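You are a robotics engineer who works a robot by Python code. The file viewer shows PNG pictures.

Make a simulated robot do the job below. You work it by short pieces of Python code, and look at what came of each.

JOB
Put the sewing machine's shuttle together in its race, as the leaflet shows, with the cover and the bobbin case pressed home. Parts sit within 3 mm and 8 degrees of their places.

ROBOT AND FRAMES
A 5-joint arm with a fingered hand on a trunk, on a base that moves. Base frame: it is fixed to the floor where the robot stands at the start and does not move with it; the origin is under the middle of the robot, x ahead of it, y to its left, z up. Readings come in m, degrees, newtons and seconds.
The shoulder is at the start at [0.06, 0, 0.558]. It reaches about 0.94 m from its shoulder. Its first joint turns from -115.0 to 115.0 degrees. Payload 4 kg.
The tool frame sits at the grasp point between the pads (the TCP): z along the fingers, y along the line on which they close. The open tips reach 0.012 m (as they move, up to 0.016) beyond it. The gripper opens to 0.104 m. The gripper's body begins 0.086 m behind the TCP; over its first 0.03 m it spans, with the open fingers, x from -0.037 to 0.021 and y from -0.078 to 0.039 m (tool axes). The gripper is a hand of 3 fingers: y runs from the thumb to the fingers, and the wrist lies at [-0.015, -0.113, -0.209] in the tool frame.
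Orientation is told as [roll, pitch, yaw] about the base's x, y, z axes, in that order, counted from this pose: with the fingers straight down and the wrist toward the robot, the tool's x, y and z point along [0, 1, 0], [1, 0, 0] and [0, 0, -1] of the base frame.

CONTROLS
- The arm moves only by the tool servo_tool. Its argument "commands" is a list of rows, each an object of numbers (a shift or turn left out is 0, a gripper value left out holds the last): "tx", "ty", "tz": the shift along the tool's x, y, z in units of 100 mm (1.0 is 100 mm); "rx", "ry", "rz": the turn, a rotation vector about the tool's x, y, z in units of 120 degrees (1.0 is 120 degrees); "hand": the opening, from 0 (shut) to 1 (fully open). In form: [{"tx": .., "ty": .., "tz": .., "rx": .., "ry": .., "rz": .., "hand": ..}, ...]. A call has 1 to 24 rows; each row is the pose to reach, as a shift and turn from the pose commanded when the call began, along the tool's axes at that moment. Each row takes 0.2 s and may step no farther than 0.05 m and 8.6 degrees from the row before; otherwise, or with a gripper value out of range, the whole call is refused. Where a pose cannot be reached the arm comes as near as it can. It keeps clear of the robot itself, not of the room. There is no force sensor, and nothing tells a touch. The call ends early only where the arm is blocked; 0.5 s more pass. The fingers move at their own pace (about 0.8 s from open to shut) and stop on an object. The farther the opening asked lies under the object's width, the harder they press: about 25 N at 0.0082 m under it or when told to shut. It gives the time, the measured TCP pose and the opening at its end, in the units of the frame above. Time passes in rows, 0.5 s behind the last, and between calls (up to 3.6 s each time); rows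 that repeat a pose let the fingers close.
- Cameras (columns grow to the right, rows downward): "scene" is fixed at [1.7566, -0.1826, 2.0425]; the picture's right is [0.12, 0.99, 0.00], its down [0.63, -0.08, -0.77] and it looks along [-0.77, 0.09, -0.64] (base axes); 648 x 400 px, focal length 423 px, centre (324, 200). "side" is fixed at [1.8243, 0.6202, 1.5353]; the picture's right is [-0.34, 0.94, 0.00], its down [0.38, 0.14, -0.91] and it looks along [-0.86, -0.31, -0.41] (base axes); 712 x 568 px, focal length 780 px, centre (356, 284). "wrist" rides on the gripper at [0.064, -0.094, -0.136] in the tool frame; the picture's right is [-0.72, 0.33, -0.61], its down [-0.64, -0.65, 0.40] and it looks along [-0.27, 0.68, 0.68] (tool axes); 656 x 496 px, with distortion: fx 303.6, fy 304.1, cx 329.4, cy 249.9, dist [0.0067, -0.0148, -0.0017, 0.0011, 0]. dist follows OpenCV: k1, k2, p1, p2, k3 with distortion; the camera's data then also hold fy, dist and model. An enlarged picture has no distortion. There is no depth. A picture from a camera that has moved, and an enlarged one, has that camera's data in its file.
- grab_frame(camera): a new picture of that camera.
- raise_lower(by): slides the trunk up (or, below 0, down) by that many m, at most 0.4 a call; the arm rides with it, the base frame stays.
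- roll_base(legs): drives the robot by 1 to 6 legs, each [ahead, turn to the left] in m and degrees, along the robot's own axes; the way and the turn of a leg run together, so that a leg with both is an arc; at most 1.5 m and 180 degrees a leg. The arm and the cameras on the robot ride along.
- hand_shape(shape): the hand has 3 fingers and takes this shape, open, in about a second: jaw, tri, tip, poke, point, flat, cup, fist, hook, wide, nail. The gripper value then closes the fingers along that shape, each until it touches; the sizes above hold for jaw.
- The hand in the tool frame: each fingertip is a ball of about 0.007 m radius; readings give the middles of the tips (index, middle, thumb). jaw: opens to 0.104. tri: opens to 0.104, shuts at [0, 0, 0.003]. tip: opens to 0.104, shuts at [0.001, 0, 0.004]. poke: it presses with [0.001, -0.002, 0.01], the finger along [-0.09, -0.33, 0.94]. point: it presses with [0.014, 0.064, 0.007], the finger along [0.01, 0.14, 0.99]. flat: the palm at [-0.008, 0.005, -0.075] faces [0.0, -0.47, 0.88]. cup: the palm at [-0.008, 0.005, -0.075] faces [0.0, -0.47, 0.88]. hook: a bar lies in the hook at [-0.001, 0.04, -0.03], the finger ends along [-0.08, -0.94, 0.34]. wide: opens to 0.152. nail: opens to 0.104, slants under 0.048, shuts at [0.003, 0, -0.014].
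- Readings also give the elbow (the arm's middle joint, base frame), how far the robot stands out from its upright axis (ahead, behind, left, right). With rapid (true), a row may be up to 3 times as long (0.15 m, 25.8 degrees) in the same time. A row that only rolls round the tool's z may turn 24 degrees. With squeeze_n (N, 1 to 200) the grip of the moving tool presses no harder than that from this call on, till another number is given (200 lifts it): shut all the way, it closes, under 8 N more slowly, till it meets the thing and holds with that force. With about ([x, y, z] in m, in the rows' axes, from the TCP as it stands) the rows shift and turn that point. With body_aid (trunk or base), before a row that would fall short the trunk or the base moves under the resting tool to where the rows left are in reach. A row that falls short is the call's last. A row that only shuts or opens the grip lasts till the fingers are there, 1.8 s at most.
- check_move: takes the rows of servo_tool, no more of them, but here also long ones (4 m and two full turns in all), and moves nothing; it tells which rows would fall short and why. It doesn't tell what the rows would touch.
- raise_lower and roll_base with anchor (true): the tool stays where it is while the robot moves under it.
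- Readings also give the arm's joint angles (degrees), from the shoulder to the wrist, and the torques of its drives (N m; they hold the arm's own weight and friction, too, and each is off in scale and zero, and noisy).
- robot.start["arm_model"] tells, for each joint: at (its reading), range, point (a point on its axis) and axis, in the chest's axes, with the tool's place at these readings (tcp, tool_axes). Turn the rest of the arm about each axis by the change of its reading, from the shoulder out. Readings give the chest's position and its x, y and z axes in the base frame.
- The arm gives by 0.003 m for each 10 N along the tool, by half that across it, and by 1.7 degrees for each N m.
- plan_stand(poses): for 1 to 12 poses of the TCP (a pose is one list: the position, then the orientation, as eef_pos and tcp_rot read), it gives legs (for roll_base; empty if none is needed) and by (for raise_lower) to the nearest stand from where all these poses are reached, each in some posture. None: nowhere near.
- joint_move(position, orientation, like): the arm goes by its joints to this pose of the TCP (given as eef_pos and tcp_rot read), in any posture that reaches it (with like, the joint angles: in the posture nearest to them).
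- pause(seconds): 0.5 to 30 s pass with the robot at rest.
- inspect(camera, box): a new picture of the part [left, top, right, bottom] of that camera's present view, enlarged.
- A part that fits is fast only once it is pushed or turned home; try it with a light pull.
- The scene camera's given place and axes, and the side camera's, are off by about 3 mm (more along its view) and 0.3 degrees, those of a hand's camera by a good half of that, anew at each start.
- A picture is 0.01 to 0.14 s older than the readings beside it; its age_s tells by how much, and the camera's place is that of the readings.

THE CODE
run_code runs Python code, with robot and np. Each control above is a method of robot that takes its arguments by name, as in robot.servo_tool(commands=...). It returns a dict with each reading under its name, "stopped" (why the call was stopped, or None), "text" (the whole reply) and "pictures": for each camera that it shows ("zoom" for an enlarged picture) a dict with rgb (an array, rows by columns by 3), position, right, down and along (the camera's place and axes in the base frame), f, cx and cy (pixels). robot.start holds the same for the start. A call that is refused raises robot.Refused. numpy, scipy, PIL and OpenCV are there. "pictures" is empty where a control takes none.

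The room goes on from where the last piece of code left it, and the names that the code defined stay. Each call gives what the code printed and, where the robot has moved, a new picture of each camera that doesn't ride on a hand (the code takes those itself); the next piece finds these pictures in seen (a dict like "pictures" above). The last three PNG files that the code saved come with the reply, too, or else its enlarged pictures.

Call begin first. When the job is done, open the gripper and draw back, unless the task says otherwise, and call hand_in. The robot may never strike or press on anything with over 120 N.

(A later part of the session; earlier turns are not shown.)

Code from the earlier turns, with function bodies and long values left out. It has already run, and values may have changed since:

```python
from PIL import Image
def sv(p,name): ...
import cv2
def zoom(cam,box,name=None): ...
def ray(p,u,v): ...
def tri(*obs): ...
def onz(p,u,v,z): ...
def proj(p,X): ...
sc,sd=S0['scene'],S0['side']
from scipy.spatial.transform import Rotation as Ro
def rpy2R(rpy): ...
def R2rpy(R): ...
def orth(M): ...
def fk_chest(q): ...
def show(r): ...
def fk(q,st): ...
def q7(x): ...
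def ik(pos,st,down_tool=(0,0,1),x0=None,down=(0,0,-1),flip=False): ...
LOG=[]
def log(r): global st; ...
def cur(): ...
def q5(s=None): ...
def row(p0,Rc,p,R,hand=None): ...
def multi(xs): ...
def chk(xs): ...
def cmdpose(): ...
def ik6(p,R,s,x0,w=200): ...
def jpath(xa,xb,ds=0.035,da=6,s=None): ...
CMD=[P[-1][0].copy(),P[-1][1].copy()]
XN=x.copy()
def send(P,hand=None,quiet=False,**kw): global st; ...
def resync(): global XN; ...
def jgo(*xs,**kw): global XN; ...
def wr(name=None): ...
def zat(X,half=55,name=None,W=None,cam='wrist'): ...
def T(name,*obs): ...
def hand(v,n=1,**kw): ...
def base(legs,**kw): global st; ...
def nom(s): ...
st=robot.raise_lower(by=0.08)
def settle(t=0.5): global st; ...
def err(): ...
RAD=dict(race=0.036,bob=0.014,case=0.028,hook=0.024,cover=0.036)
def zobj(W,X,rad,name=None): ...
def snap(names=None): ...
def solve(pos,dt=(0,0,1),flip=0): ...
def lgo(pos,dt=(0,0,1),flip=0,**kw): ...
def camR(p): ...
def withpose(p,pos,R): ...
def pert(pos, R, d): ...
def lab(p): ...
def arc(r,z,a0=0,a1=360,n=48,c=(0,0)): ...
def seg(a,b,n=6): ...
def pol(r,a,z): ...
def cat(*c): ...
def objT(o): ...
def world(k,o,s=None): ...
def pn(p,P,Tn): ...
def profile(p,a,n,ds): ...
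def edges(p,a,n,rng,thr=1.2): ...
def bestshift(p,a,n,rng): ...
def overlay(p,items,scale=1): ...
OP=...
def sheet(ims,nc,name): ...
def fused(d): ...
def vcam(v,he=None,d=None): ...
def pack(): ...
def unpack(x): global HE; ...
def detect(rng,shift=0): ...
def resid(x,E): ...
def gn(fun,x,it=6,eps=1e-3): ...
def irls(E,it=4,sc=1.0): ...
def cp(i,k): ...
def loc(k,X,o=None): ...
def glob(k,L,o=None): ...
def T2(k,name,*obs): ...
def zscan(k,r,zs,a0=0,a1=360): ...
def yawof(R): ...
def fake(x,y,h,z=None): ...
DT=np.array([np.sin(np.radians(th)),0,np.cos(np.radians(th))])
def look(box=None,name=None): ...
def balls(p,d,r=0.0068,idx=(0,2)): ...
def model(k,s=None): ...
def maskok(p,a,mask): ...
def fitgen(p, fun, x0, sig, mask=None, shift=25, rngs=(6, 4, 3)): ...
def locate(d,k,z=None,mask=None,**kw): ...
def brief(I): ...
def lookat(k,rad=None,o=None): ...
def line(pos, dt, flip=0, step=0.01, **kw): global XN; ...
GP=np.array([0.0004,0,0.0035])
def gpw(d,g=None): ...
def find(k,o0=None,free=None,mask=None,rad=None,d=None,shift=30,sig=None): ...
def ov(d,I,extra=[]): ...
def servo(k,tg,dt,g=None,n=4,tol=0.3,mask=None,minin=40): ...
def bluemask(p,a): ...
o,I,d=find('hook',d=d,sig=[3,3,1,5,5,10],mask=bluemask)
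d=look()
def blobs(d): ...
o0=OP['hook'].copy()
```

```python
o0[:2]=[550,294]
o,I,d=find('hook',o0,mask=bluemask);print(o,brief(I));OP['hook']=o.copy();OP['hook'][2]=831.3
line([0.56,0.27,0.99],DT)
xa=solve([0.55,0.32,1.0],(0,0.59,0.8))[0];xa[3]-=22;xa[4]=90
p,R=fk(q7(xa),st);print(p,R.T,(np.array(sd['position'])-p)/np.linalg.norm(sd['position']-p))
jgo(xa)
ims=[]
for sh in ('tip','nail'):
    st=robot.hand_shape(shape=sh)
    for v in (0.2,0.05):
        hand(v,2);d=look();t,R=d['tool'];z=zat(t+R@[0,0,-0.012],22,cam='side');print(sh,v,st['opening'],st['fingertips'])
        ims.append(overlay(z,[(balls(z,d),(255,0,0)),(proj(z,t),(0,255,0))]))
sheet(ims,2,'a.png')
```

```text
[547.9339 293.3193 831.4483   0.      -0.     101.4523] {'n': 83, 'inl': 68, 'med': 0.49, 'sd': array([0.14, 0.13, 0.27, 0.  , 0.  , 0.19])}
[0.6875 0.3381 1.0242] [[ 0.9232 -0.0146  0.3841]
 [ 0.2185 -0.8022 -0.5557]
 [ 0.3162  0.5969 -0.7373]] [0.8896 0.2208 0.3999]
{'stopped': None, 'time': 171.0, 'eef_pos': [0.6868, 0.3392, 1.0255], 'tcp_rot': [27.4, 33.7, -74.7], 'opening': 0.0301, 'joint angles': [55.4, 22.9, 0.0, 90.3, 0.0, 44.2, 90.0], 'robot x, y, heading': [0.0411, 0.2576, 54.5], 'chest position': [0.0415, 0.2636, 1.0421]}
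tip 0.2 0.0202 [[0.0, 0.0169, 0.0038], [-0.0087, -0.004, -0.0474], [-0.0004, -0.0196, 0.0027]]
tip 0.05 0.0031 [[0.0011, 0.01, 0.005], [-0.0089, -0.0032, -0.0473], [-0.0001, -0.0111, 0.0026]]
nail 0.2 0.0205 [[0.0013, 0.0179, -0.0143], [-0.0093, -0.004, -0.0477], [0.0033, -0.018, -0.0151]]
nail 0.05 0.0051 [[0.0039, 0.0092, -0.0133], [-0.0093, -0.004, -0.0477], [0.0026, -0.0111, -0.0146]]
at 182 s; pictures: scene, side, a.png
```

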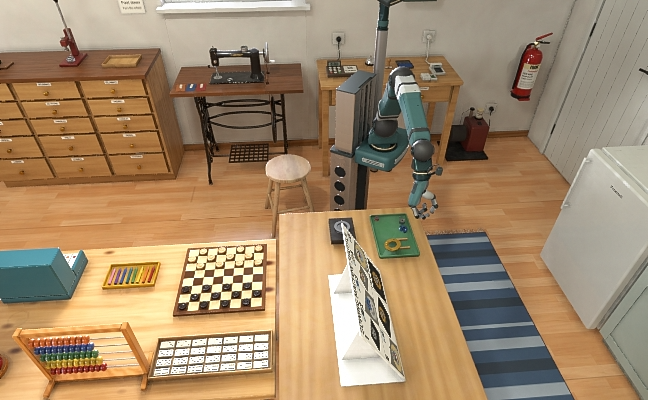

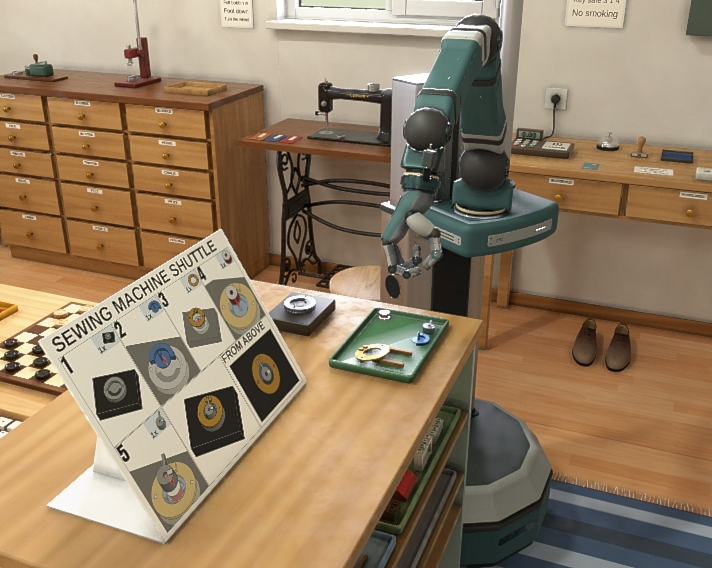

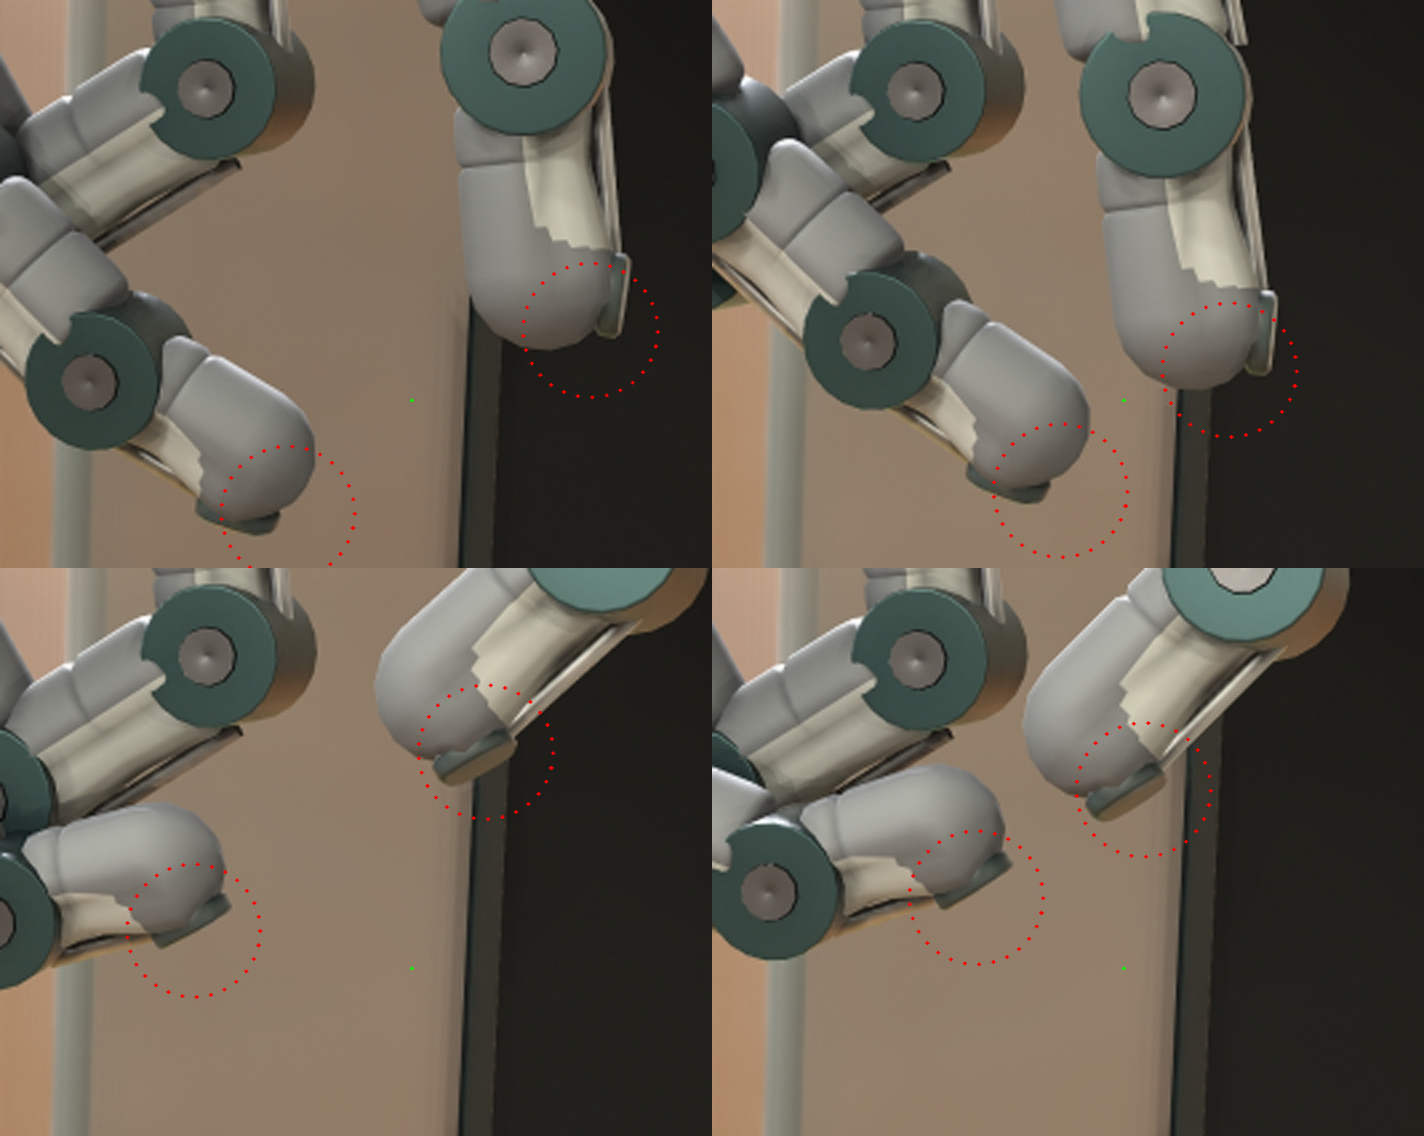

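```python
ims=[]
for sh in ('nail','tip'):
    st=robot.hand_shape(shape=sh)
    for sq in (5,25):
        hand(0.12,2)
        hand(0,2,squeeze_n=sq);print(sh,sq,st['opening'],st['fingertips'][0],st['fingertips'][2])
        for t in (1,3,6):
            settle(t);print('      ',st['opening'],st['fingertips'][0],st['fingertips'][2])
        d=look([270,260,380,343]);ims.append(overlay(d['z'],[(balls(d['z'],d),(255,0,0))]))
hand(0.12,2,squeeze_n=200)
sheet(ims,2,'a.png')
```

```text
nail 5 0.0 [0.0046, 0.0035, -0.0139] [0.0036, -0.0072, -0.0153]
       0.0 [0.004, 0.0033, -0.0141] [0.0036, -0.0072, -0.0153]
       0.0 [0.004, 0.0033, -0.0141] [0.0036, -0.0072, -0.0153]
       0.0 [0.004, 0.0033, -0.0141] [0.0036, -0.0072, -0.0153]
nail 25 0.0 [0.004, 0.0027, -0.0143] [0.0021, -0.0074, -0.0151]
       0.0 [0.004, 0.0027, -0.0143] [0.0021, -0.0074, -0.0151]
       0.0 [0.004, 0.0027, -0.0143] [0.0021, -0.0074, -0.0151]
       0.0 [0.004, 0.0027, -0.0143] [0.0021, -0.0074, -0.0151]
tip 5 0.0 [0.0014, 0.0042, 0.0038] [-0.0002, -0.0072, 0.0034]
       0.0 [0.0016, 0.0041, 0.0039] [-0.0002, -0.0072, 0.0034]
       0.0 [0.001, 0.0052, 0.0041] [-0.0014, -0.0045, 0.0032]
       0.0 [0.001, 0.0052, 0.0041] [-0.0014, -0.0045, 0.0032]
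tip 25 0.0001 [0.0022, 0.0047, 0.0038] [-0.0012, -0.0044, 0.0011]
       0.0001 [0.0022, 0.0028, 0.0042] [-0.0031, -0.0032, 0.0011]
       0.0001 [0.0022, 0.0028, 0.0042] [-0.0031, -0.0032, 0.0011]
       0.0001 [0.0022, 0.0028, 0.0042] [-0.0031, -0.0032, 0.0011]
at 240 s; pictures: scene, side, a.png
```

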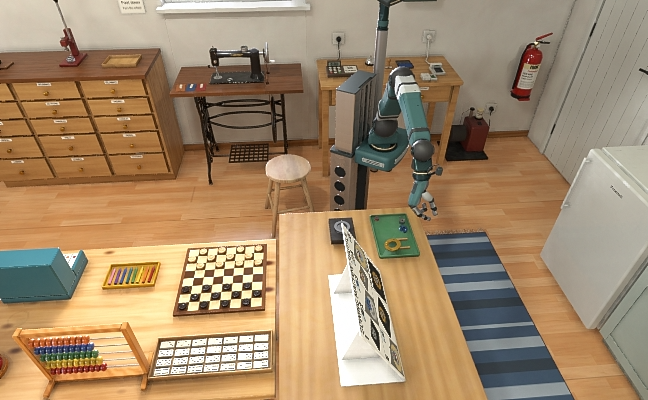

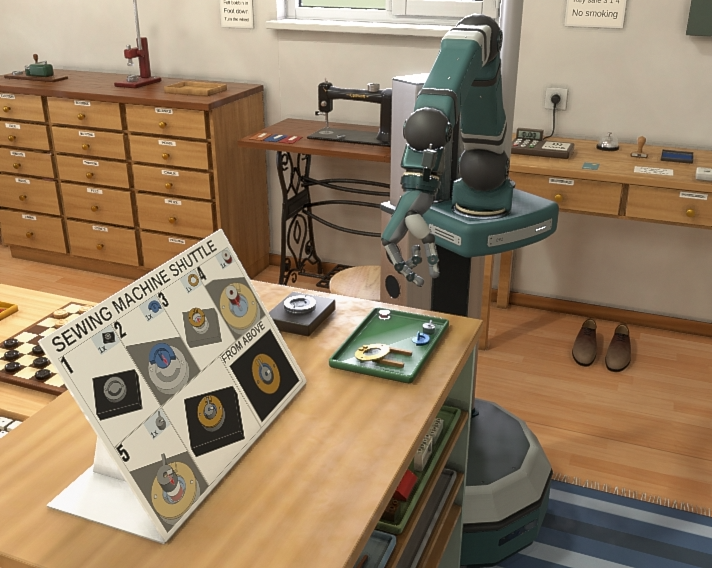

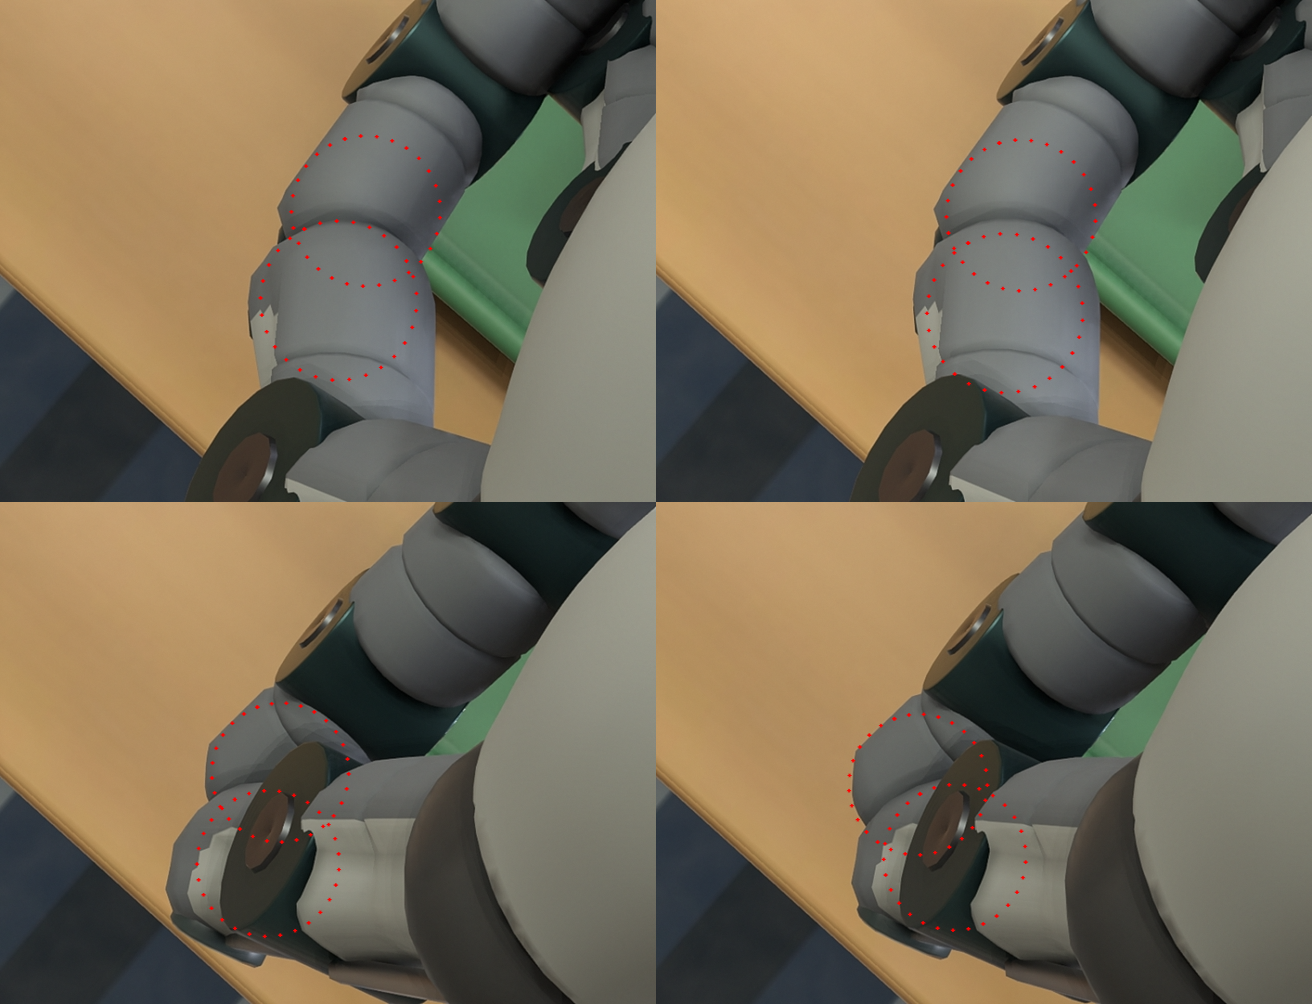

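```python
st=robot.hand_shape(shape='nail');hand(0.13,2)
xb=solve([0.52,0.30,1.0],(0,0.59,0.8))[0];xb[4]=165
xc=solve([*(OP['hook'][:2]/1000),0.93],DT,1)[0];print(xc)
jgo(xb);jgo(xc)
GP=np.array([0.0032,0,-0.0145])
tg=np.array([*OP['hook'][:2],875])
line(tg/1000-CMD[1]@GP,DT)
d,I=servo('hook',tg,DT,n=2,mask=bluemask)
if d['ok']:
    o,I,d=find('hook',d=d,mask=bluemask);print(o-OP['hook'])
    line(CMD[0]+[0,0,-0.02],DT,step=0.006)
    d,I=servo('hook',[*OP['hook'][:2],855],DT,n=2,mask=bluemask)
print(st['fingertips'],st['joint torques'])
Image.fromarray(ov(d,I,[(balls(d['z'],d),(255,255,0))])).save('a.png')
```

```text
[ 55.7781  41.7318  75.8429  99.8294 170.0959]
{'stopped': None, 'time': 245.5, 'eef_pos': [0.591, 0.275, 0.9994], 'tcp_rot': [0.2, 37.7, -168.4], 'opening': 0.0128, 'joint angles': [58.1, 17.9, 0.0, 97.7, 0.0, 63.7, 165.0], 'robot x, y, heading': [0.0411, 0.2576, 54.5], 'chest position': [0.0415, 0.2636, 1.0421]}
{'stopped': None, 'time': 247.1, 'eef_pos': [0.548, 0.294, 0.9301], 'tcp_rot': [-5.8, -0.1, -173.5], 'opening': 0.0128, 'joint angles': [55.6, 42.0, 0.0, 75.7, 0.0, 99.7, 170.5], 'robot x, y, heading': [0.0411, 0.2576, 54.5], 'chest position': [0.0414, 0.2636, 1.0422]}
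err [ 0.48 -0.12 -0.47] by readings [-0.05 -0.51 -0.78] 104 85 0.49
err [ 0.44 -0.13 -0.52] by readings [-0.1  -0.5  -0.87] 104 88 0.43
err [-0.72 -0.07  0.38] by readings [-0.05 -0.42 -0.19] 101 82 0.45
[-0.009  -0.0114 -0.0143  0.     -0.     -0.4912]
err [-0.92 -0.2   0.26] by readings [-1.52 -0.39  0.07] 75 55 0.69
err [0.21 0.55 0.52] by readings [-0.39  0.28  0.67] 72 61 0.56
err [-0.04 -0.47 -0.47] by readings [-0.34 -1.56 -0.77] 73 57 0.6
[[0.003, 0.0142, -0.013], [-0.0093, -0.0038, -0.0469], [0.0032, -0.0152, -0.0151]] [0.12, -18.97, -0.04, -5.62, 0.02, 0.65, 0.08]
at 255 s; pictures: scene, side, a.png
```

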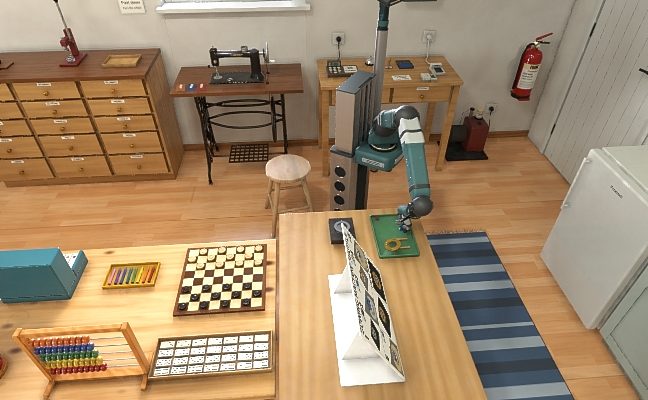

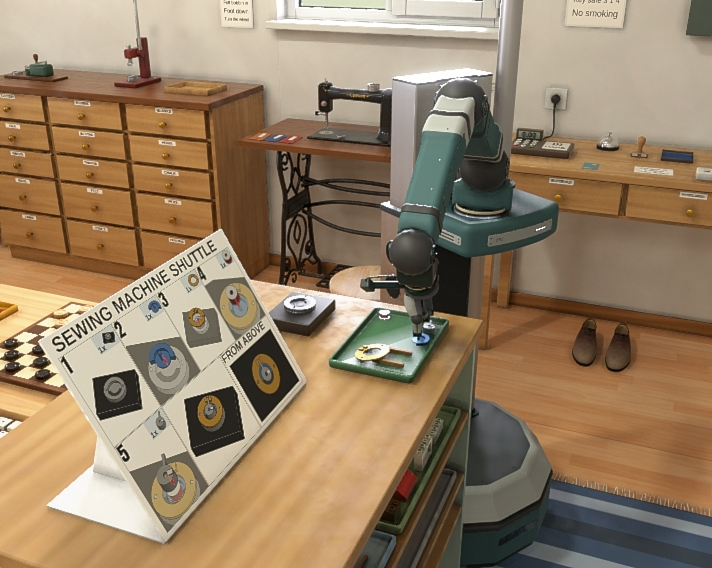

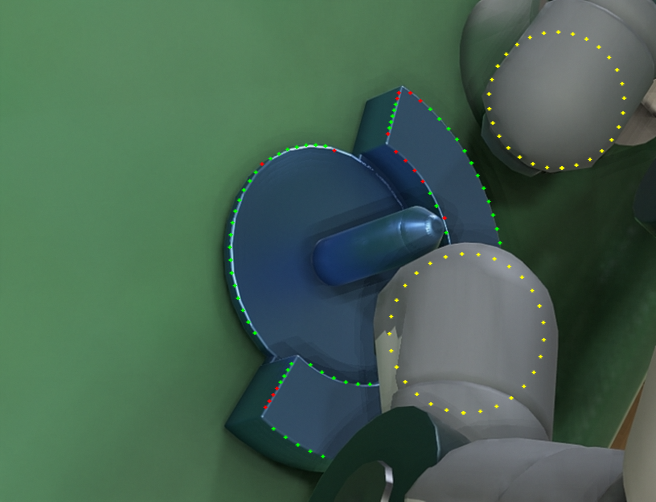

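```python
hand(0.09,2)
def tq(): return np.array(st['joint torques'])[[0,1,3,5,6]]
for z in (848,844,842,840.3):
    line(CMD[0]+[0,0,(z-gpw(d)[2]*1000)/1000],DT,step=0.003)
    d,I=servo('hook',[*OP['hook'][:2],z],DT,n=1,mask=bluemask,minin=25);print(z,tq(),st['fingertips'][0],st['fingertips'][2])
    if not d['ok'] or tq()[3]<0.45:break
Image.fromarray(ov(d,I,[(balls(d['z'],d),(255,255,0))])).save('a.png')
zat(OP['hook'][:3]/1000+[-0.015,0,0.012],25,'b.png',cam='side');zat(OP['hook'][:3]/1000+[-0.015,0,0.012],16,'c.png',cam='scene')
```

```text
err [-0.36 -0.3   0.18] by readings [-0.28  0.08  0.05] 65 48 0.61
err [0.53 0.54 0.17] by readings [0.34 0.23 0.5 ] 60 43 0.76
848 [  0.11 -18.78  -5.69   0.66   0.08] [0.0037, 0.012, -0.0133] [0.0022, -0.0129, -0.0149]
err [0.93 0.11 0.86] by readings [ 0.69 -0.43  0.2 ] 59 47 0.37
err [-0.18  0.43 -0.35] by readings [-0.98 -0.64 -0.44] 60 56 0.23
844 [  0.11 -19.03  -5.51   0.65   0.08] [0.0037, 0.012, -0.0133] [0.0022, -0.0129, -0.0149]
err [-0.23  0.42 -0.25] by readings [-0.47  0.04 -0.71] 60 55 0.31
err [-0.45 -0.61 -0.13] by readings [-0.16 -1.54 -0.48] 61 58 0.26
842 [  0.07 -19.14  -5.52   0.65   0.07] [0.0037, 0.012, -0.0133] [0.0022, -0.0129, -0.0149]
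err [-0.6 -0.6  0.2] by readings [-0.81 -1.38 -0.57] 58 50 0.43
err [0.55 0.19 0.37] by readings [ 0.11 -0.54  0.35] 53 48 0.35
840.3 [ -0.03 -18.99  -5.57   0.64   0.08] [0.0037, 0.012, -0.0133] [0.0022, -0.0129, -0.0149]
at 264 s; pictures: scene, side, a.png, b.png, c.png
```

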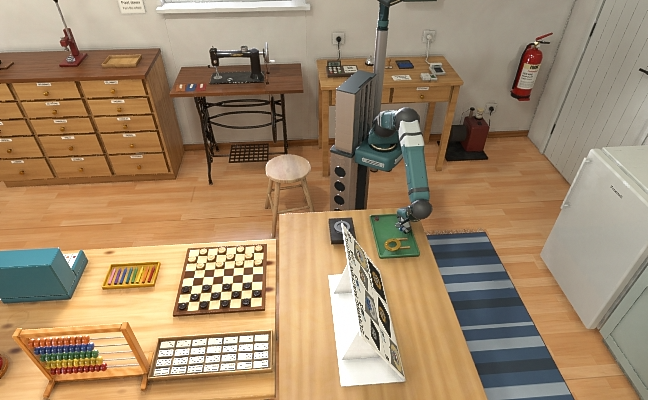

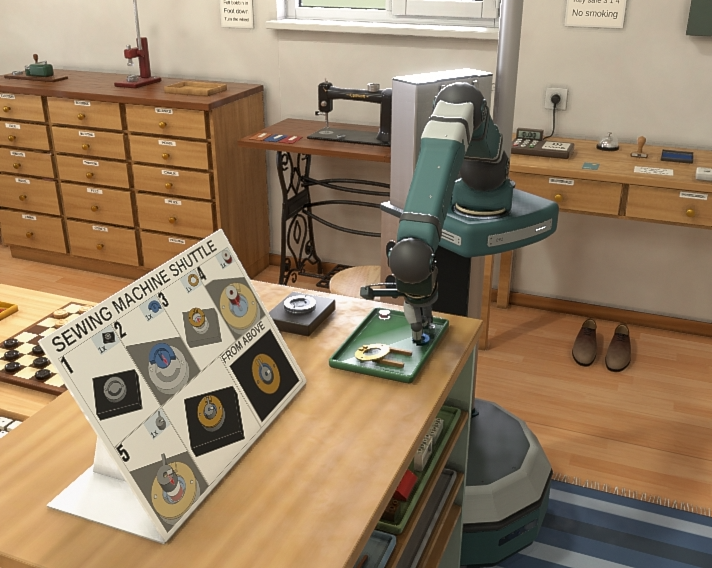

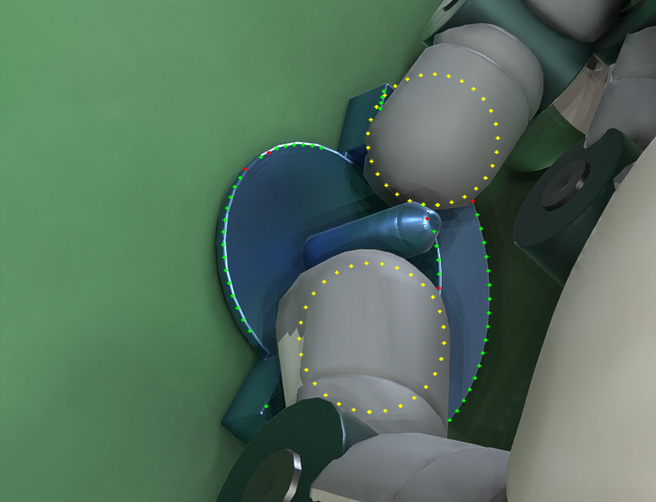

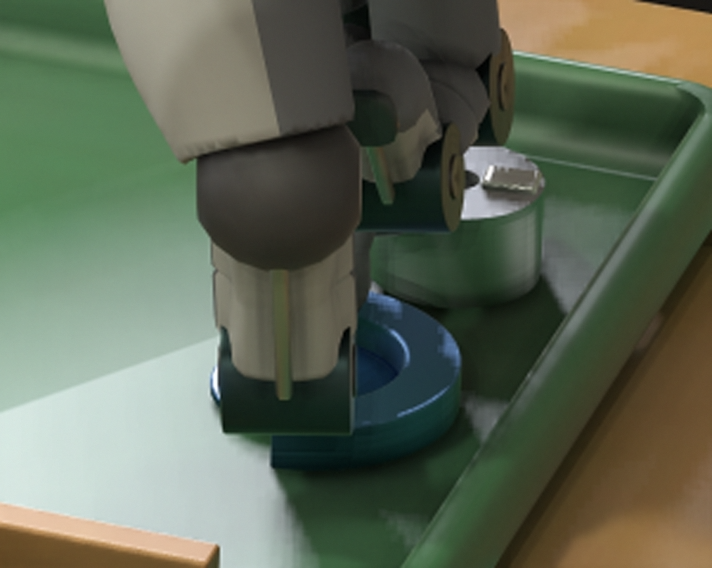

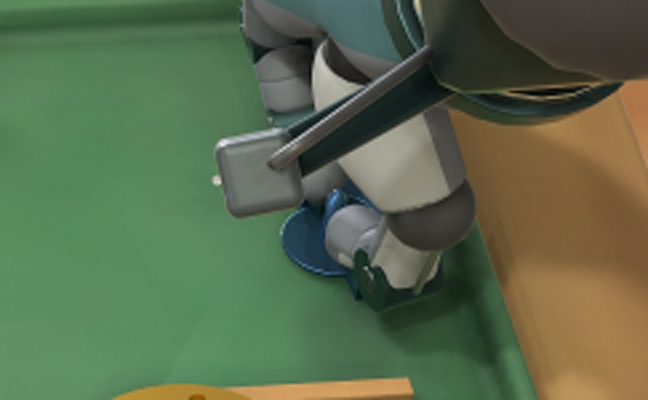

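```python
hand(0.025,2,squeeze_n=6);print(st['opening'],st['fingertips'],tq())
ims=[]
for t in range(2):
    d=lookat('hook');o,I,d=find('hook',d=d,sig=[3,3,1,5,5,10],mask=bluemask);print(o-OP['hook'],brief(I),st['opening'],st['fingertips'])
    ims.append(ov(d,I,[(balls(d['z'],d),(255,255,0))]));settle(3)
sheet(ims,2,'a.png')
```

```text
0.0054 [[0.0042, 0.0082, -0.0155], [-0.0092, -0.0035, -0.0574], [0.0024, -0.008, -0.0158]] [  0.06 -19.22  -5.57   0.66   0.09]
[-0.398   0.6682 -0.2338  0.4541 -0.5851 -0.5743] {'n': 52, 'inl': 50, 'med': 0.12, 'sd': array([0.41, 0.23, 0.5 , 0.3 , 0.47, 0.33])} 0.0043 [[0.0042, 0.0082, -0.0155], [-0.0093, -0.0024, -0.0587], [0.0024, -0.008, -0.0158]]
[-0.1378  0.4674  0.2322  0.0118 -0.187  -0.1543] {'n': 53, 'inl': 52, 'med': 0.27, 'sd': array([0.39, 0.21, 0.46, 0.31, 0.49, 0.35])} 0.0043 [[0.0042, 0.0082, -0.0155], [-0.0093, -0.0024, -0.0587], [0.0024, -0.008, -0.0158]]
at 273 s; pictures: scene, side, a.png
```

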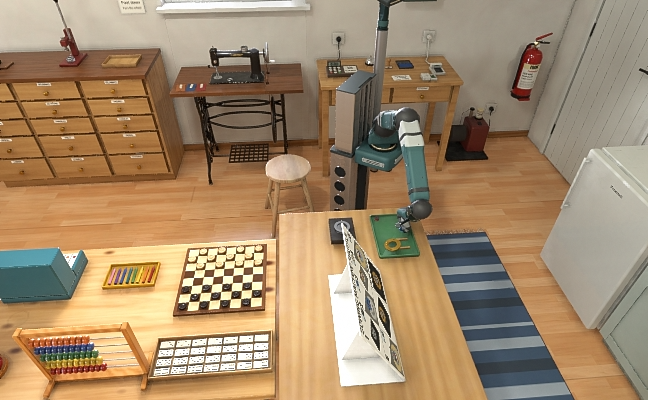

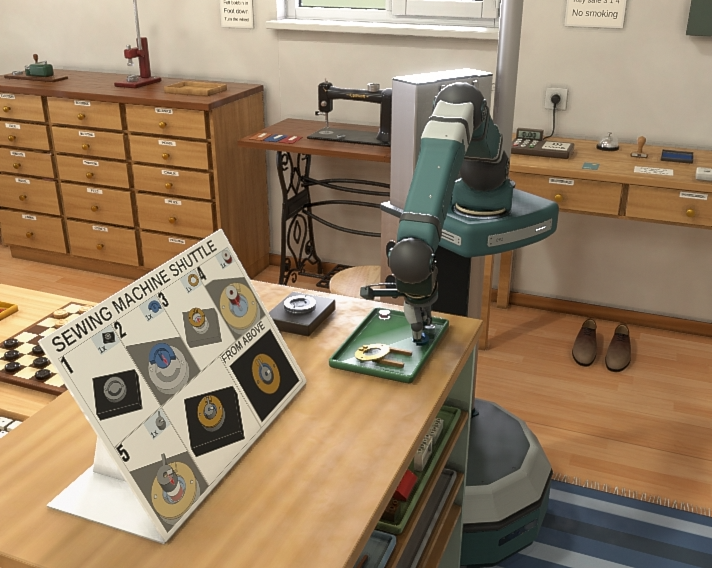

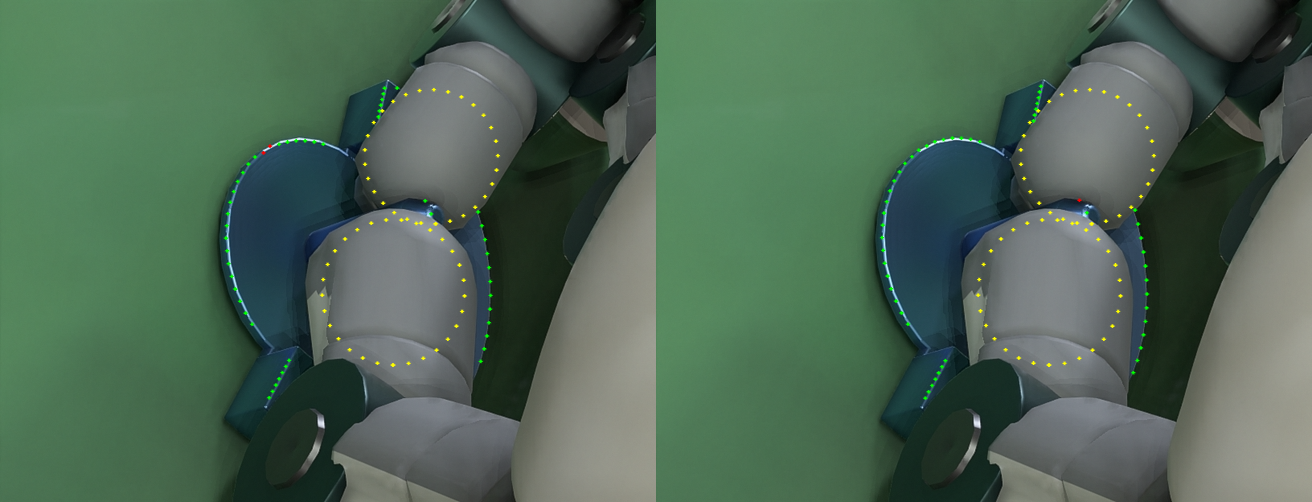

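```python
def T2o(t,R):
    z=R[:,2];ax=np.cross([0,0,1],z);s=np.linalg.norm(ax);rv=ax/s*np.arctan2(s,z[2]) if s>1e-9 else np.zeros(3)
    Rz=Ro.from_rotvec(rv).as_matrix().T@R
    return np.r_[t*1000,np.degrees(rv[:2]),np.degrees(np.arctan2(Rz[1,0],Rz[0,0]))]
def totool(d,o):
    t,R=objT(o);p,Q=d['tool'];return Q.T@(t-p),Q.T@R
def toworld(tool,H):
    return T2o(tool[0]+tool[1]@H[0],tool[1]@H[1])
def inhand(k,H,mask=None,d=None,sig=[1,1,1,3,3,3],shift=15,rad=None):
    if d is None:
        d=look();o0=toworld(d['tool'],H);z=zobj(d['Wc'],o0[:3]/1000,rad or RAD[k]);lab(z);d['z']=withpose(z,*d['cam'])
    o,I,d=find(k,toworld(d['tool'],H),mask=mask,d=d,sig=sig,shift=shift);H2=totool(d,o)
    print('world',o.round(2),'shift',((H2[0]-H[0])*1000).round(2),'turn',np.degrees(Ro.from_matrix(H2[1]@H[1].T).as_rotvec()).round(2),I['n'],I['inl'],I['med'],st['opening'])
    return H2,o,I,d
H0=totool(d,o);ims=[]
line(CMD[0]+[0,0,0.006],DT,step=0.002)
H,o,I,d=inhand('hook',H0,bluemask);ims.append(ov(d,I))
settle(5)
H,o,I,d=inhand('hook',H0,bluemask);ims.append(ov(d,I))
sheet(ims,2,'a.png');zat(o[:3]/1000,25,'b.png',cam='side')
```

```text
world [548.27 293.62 837.39  -0.72  -0.61 101.67] shift [ 0.58 -0.05  0.23] turn [ 0.22  0.76 -0.41] 41 38 0.21 0.0044
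world [548.23 293.62 837.4   -0.78  -0.64 101.65] shift [ 0.59 -0.07  0.22] turn [ 0.24  0.83 -0.39] 42 38 0.21 0.0044
at 280 s; pictures: scene, side, a.png, b.png
```

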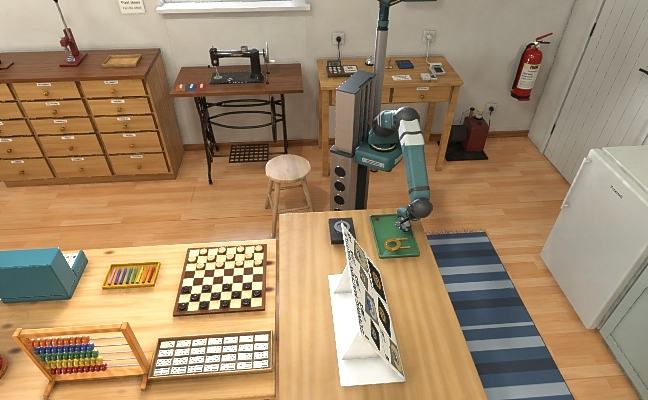

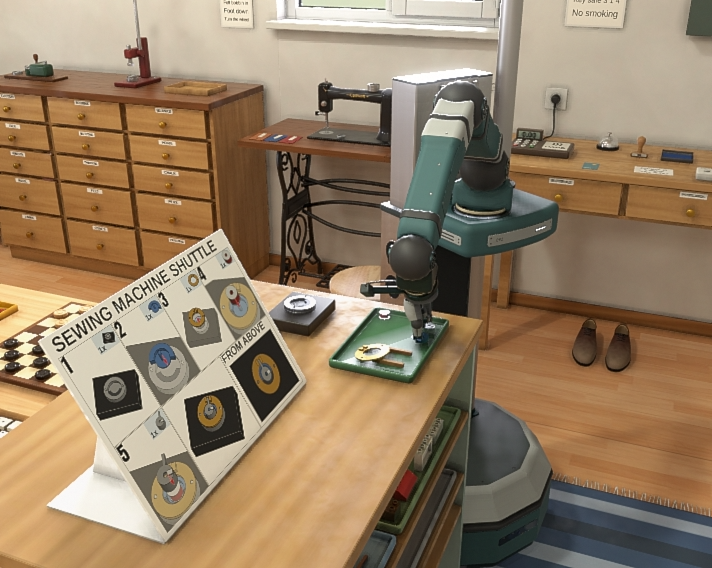

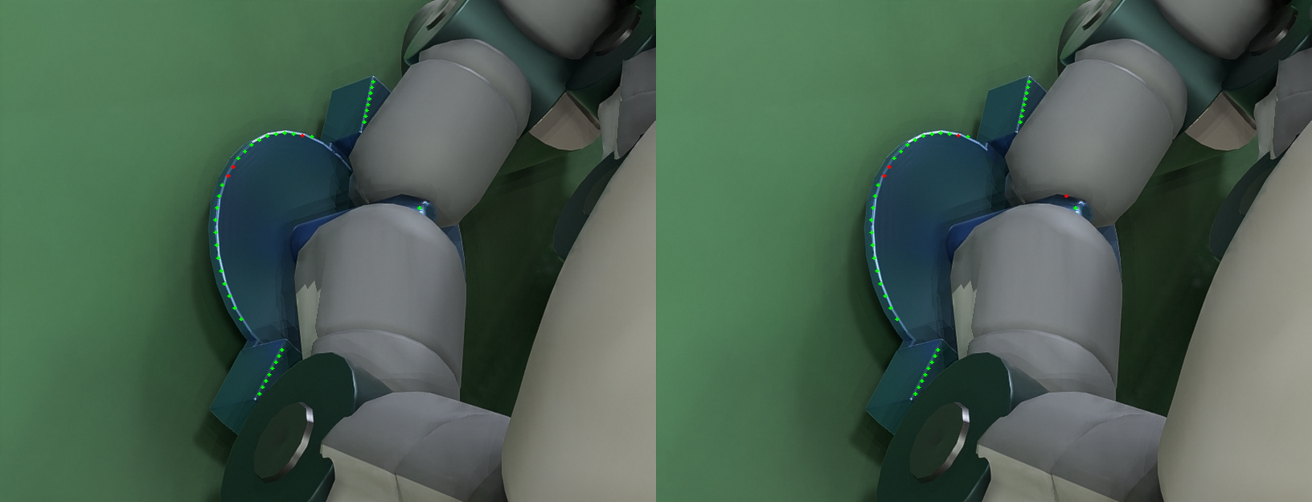

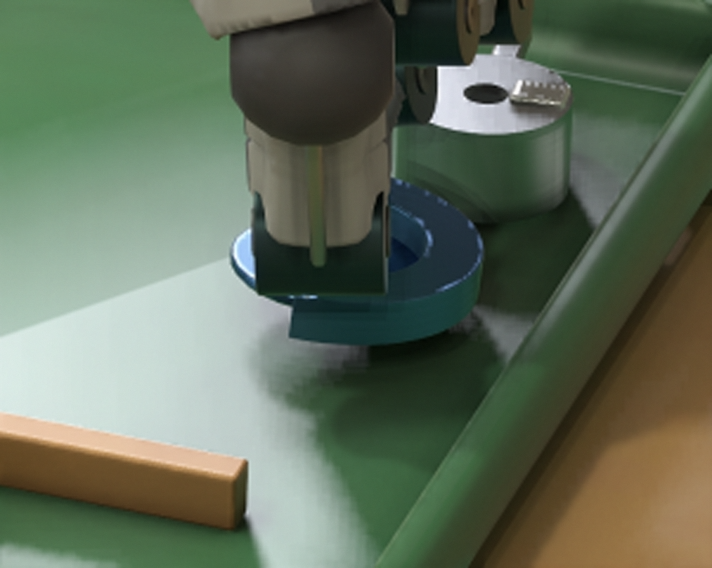

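```python
def slow(*xs,ds=0.015,da=4,**kw):
    global XN
    P=[];a=XN
    for b in xs: P+=jpath(np.array(a,float),np.array(b,float),ds,da)[1:];a=b
    ok=send(P,**kw)
    if ok:XN=np.array(xs[-1],float)
    return ok
line(CMD[0]+[0,0,0.04],DT,step=0.005)
xn=solve([0.52,0.25,0.89],(0,0.595,0.8))[0];xn[4]=-10
xb=xn.copy();xb[4]=170
xe=solve([0.54,0.25,0.89],DT)[0]
print(xn,xe,min(p[2] for p,R in multi([XN,xb,xn,xe])))
slow(xb,xn,xe)
H,o,I,d=inhand('hook',H,bluemask);Image.fromarray(ov(d,I)).save('a.png')
def dtfor(H): return H[1]@np.array([0,0,-1.])
def plan(s,H,target,flip=0):
    dt=dtfor(H);p=np.array(target[:3])/1000+[0,0,0.01]
    for _ in range(3):
        x,R,e=ik(p,s,dt,flip=flip);p=np.array(target[:3])/1000-R@H[0]
    return x,p,R,e,toworld((p,R),H)
for y in (0.26,0.235,0.21):
    print(y,[(h,round(plan(fake(0.041,y,h),H,OP['race'])[4][5],1)) for h in (-20,-35,-50,-65)])
```

```text
[ 64.4405  27.0928 103.3882  49.1522 -10.    ] [ 63.28    13.406  130.4023  -1.2298  -9.9137] 0.8698351434510343
{'stopped': None, 'time': 296.4, 'eef_pos': [0.5392, 0.2517, 0.8905], 'tcp_rot': [-5.8, -0.1, -0.9], 'opening': 0.0045, 'joint angles': [63.2, 13.4, 0.0, 130.5, 0.0, -1.4, -9.6], 'robot x, y, heading': [0.0411, 0.2576, 54.5], 'chest position': [0.0413, 0.2636, 1.0421]}
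numpy/_core/fromnumeric.py:3860: RuntimeWarning: Mean of empty slice.
  return _methods._mean(a, axis=axis, dtype=dtype,
numpy/_core/_methods.py:144: RuntimeWarning: invalid value encountered in scalar divide
  ret = ret.dtype.type(ret / rcount)
world [539.84 256.33 896.13   0.83   0.54 -86.27] shift [0. 0. 0.] turn [ 0. -0.  0.] 0 0 nan 0.0045
0.26 [(-20, np.float64(-102.6)), (-35, np.float64(-100.7)), (-50, np.float64(-99.0)), (-65, np.float64(-97.5))]
0.235 [(-20, np.float64(-99.9)), (-35, np.float64(-97.9)), (-50, np.float64(-96.2)), (-65, np.float64(-94.7))]
0.21 [(-20, np.float64(-97.0)), (-35, np.float64(-95.0)), (-50, np.float64(-93.3)), (-65, np.float64(-91.9))]
at 297 s; pictures: scene, side, a.png
```

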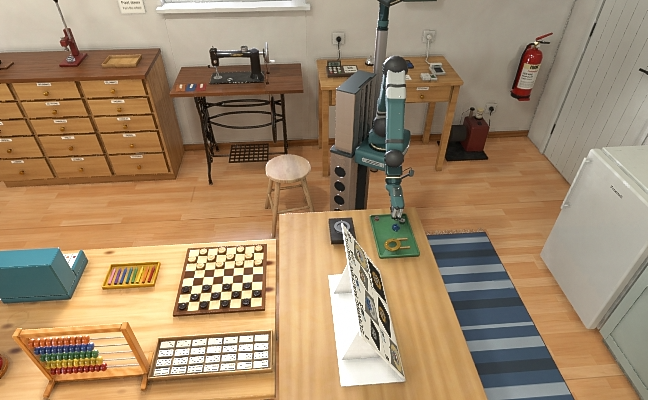

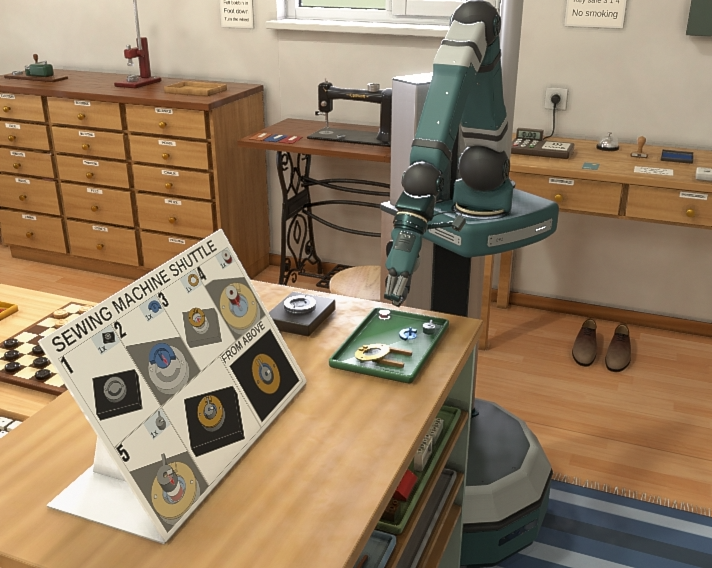

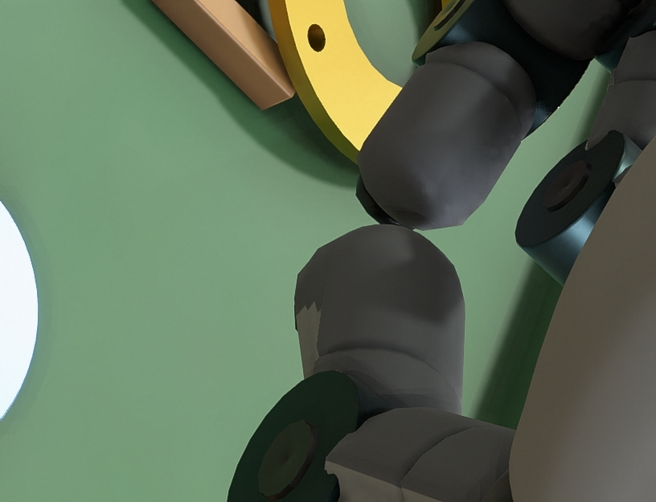

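```python
for r in LOG[-6:]:print(r['time'],r['opening'],r['fingertips'],r['joint angles'])
hand(0.3,2,squeeze_n=200)
d=look();sv(d['W'],'a.png');print(blobs(d))
zoom('side',[375,305,445,360],'b.png');zoom('scene',[375,210,415,242],'c.png')
```

```text
279.8 0.0044 [[0.0042, 0.0082, -0.0155], [-0.0093, -0.0024, -0.0587], [0.0024, -0.008, -0.0158]] [55.1, 50.1, 0.0, 78.3, 0.0, 89.0, 170.5]
282.0 0.0044 [[0.0042, 0.0082, -0.0155], [-0.0093, -0.0024, -0.0587], [0.0024, -0.008, -0.0158]] [55.2, 46.2, 0.0, 78.1, 0.0, 93.1, 170.4]
287.2 0.0044 [[0.0042, 0.0082, -0.0155], [-0.0093, -0.0024, -0.0587], [0.0024, -0.008, -0.0158]] [64.4, 27.2, 0.0, 103.3, 0.0, 49.1, 115.1]
292.4 0.0036 [[0.0037, 0.0087, -0.0143], [-0.0084, -0.0039, -0.0493], [0.0027, -0.0092, -0.0161]] [64.4, 27.3, 0.0, 103.2, 0.0, 49.1, 21.4]
296.4 0.0045 [[0.0037, 0.0087, -0.0143], [-0.0085, -0.0033, -0.0466], [0.0033, -0.0097, -0.0147]] [63.2, 13.4, 0.0, 130.5, 0.0, -1.4, -9.6]
296.9 0.0045 [[0.0037, 0.0087, -0.0143], [-0.0085, -0.0033, -0.0466], [0.0033, -0.0097, -0.0147]] [63.1, 13.5, 0.0, 130.4, 0.0, -1.3, -9.6]
[(array([142.,  66.]), np.int32(826), array([0.6379, 0.4316, 0.831 ])), (array([118.,  75.]), np.int32(1907), array([0.6156, 0.4314, 0.831 ])), (array([87., 84.]), np.int32(3045), array([0.5931, 0.4327, 0.831 ])), (array([41., 86.]), np.int32(2477), array([0.5699, 0.4399, 0.831 ])), (array([ 15., 119.]), np.int32(887), array([0.5443, 0.429 , 0.831 ])), (array([231., 320.]), np.int32(1470), array([0.5304, 0.2739, 0.831 ]))]
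at 298 s; pictures: scene, side, a.png, b.png, c.png
```

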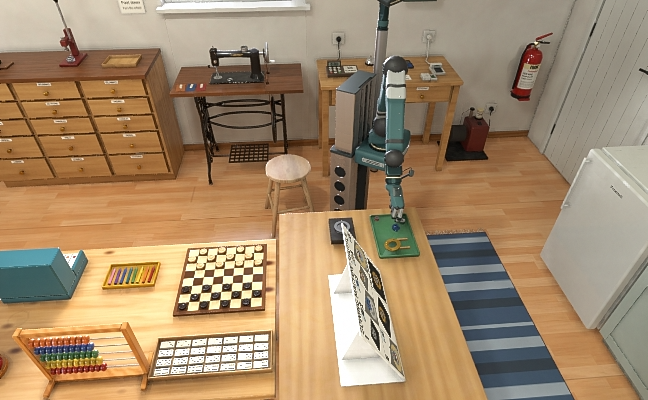

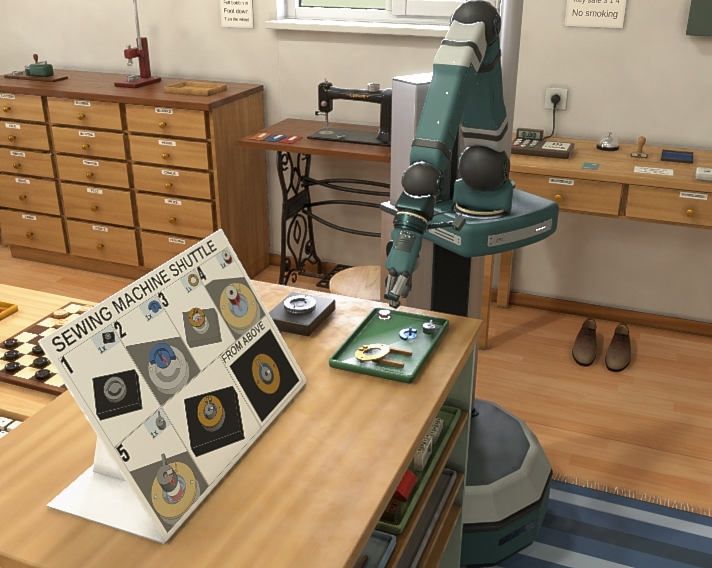

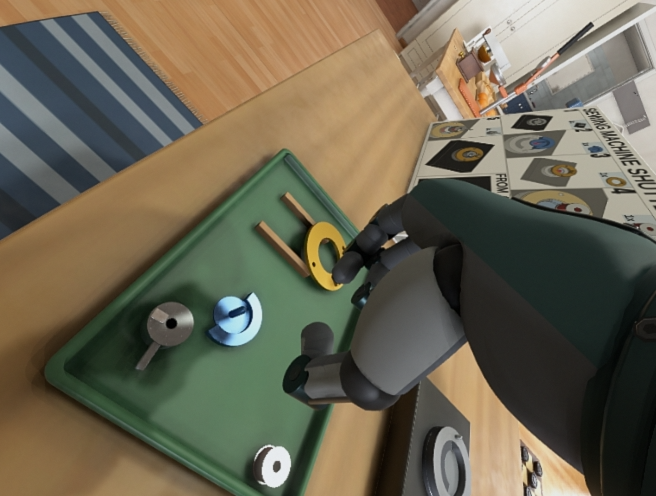

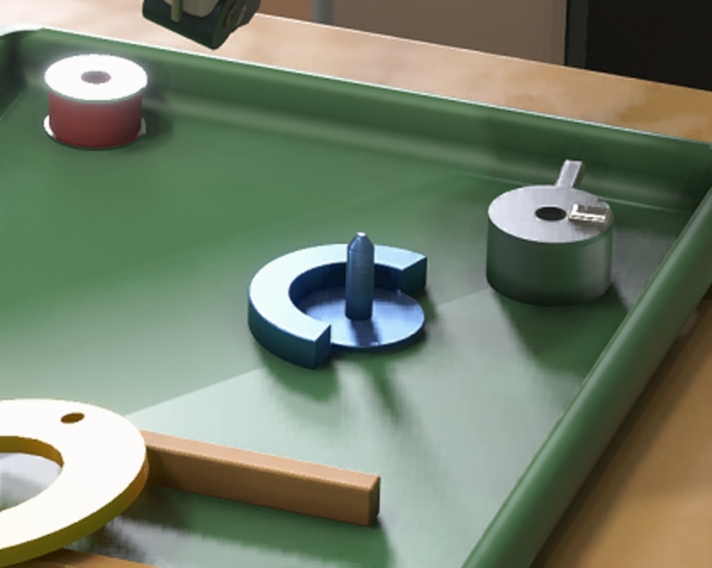

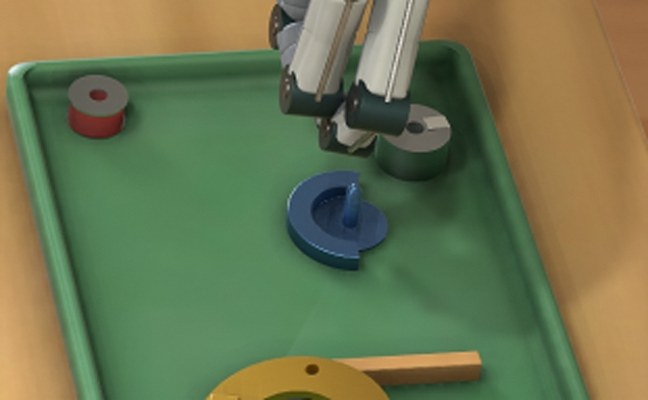

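```python
X=onz(d['Wc'],231,313,0.831);print(X)
def findany(k,o0,d=None,yaws=range(-20,21,4),**kw):
    d=d or lookat(k,RAD[k]*1.2,o0);best=None
    for y in yaws:
        o1=np.array(o0,float);o1[5]+=y;o,I,_=find(k,o1,d=d,**kw)
        if best is None or I['inl']>best[1]['inl']:best=(o,I,d)
    return best
o,I,d=findany('hook',np.array([531,277,831.3,0,0,-100.]),mask=bluemask,shift=45);print(o,brief(I));Image.fromarray(ov(d,I)).save('a.png')
for k in ('case','bob','cover'):
    oo,II,dd=find(k);print(k,oo-OP[k],II['n'],II['inl'])
```

```text
[0.5345 0.2763 0.831 ]
[ 535.6207  274.2201  831.8841   -0.       -0.     -105.0234] {'n': 63, 'inl': 58, 'med': 0.37, 'sd': array([0.16, 0.13, 0.38, 0.  , 0.  , 0.24])}
case [-0.4259 -0.3075 -0.0639  0.      0.     -0.2658] 79 78
bob [ 0.2561 -0.388  -0.0406 -0.     -0.     -0.1455] 64 64
cover [ 0.0478 -0.273   0.1114 -0.      0.      0.0053] 101 101
at 300 s; pictures: scene, side, a.png
```

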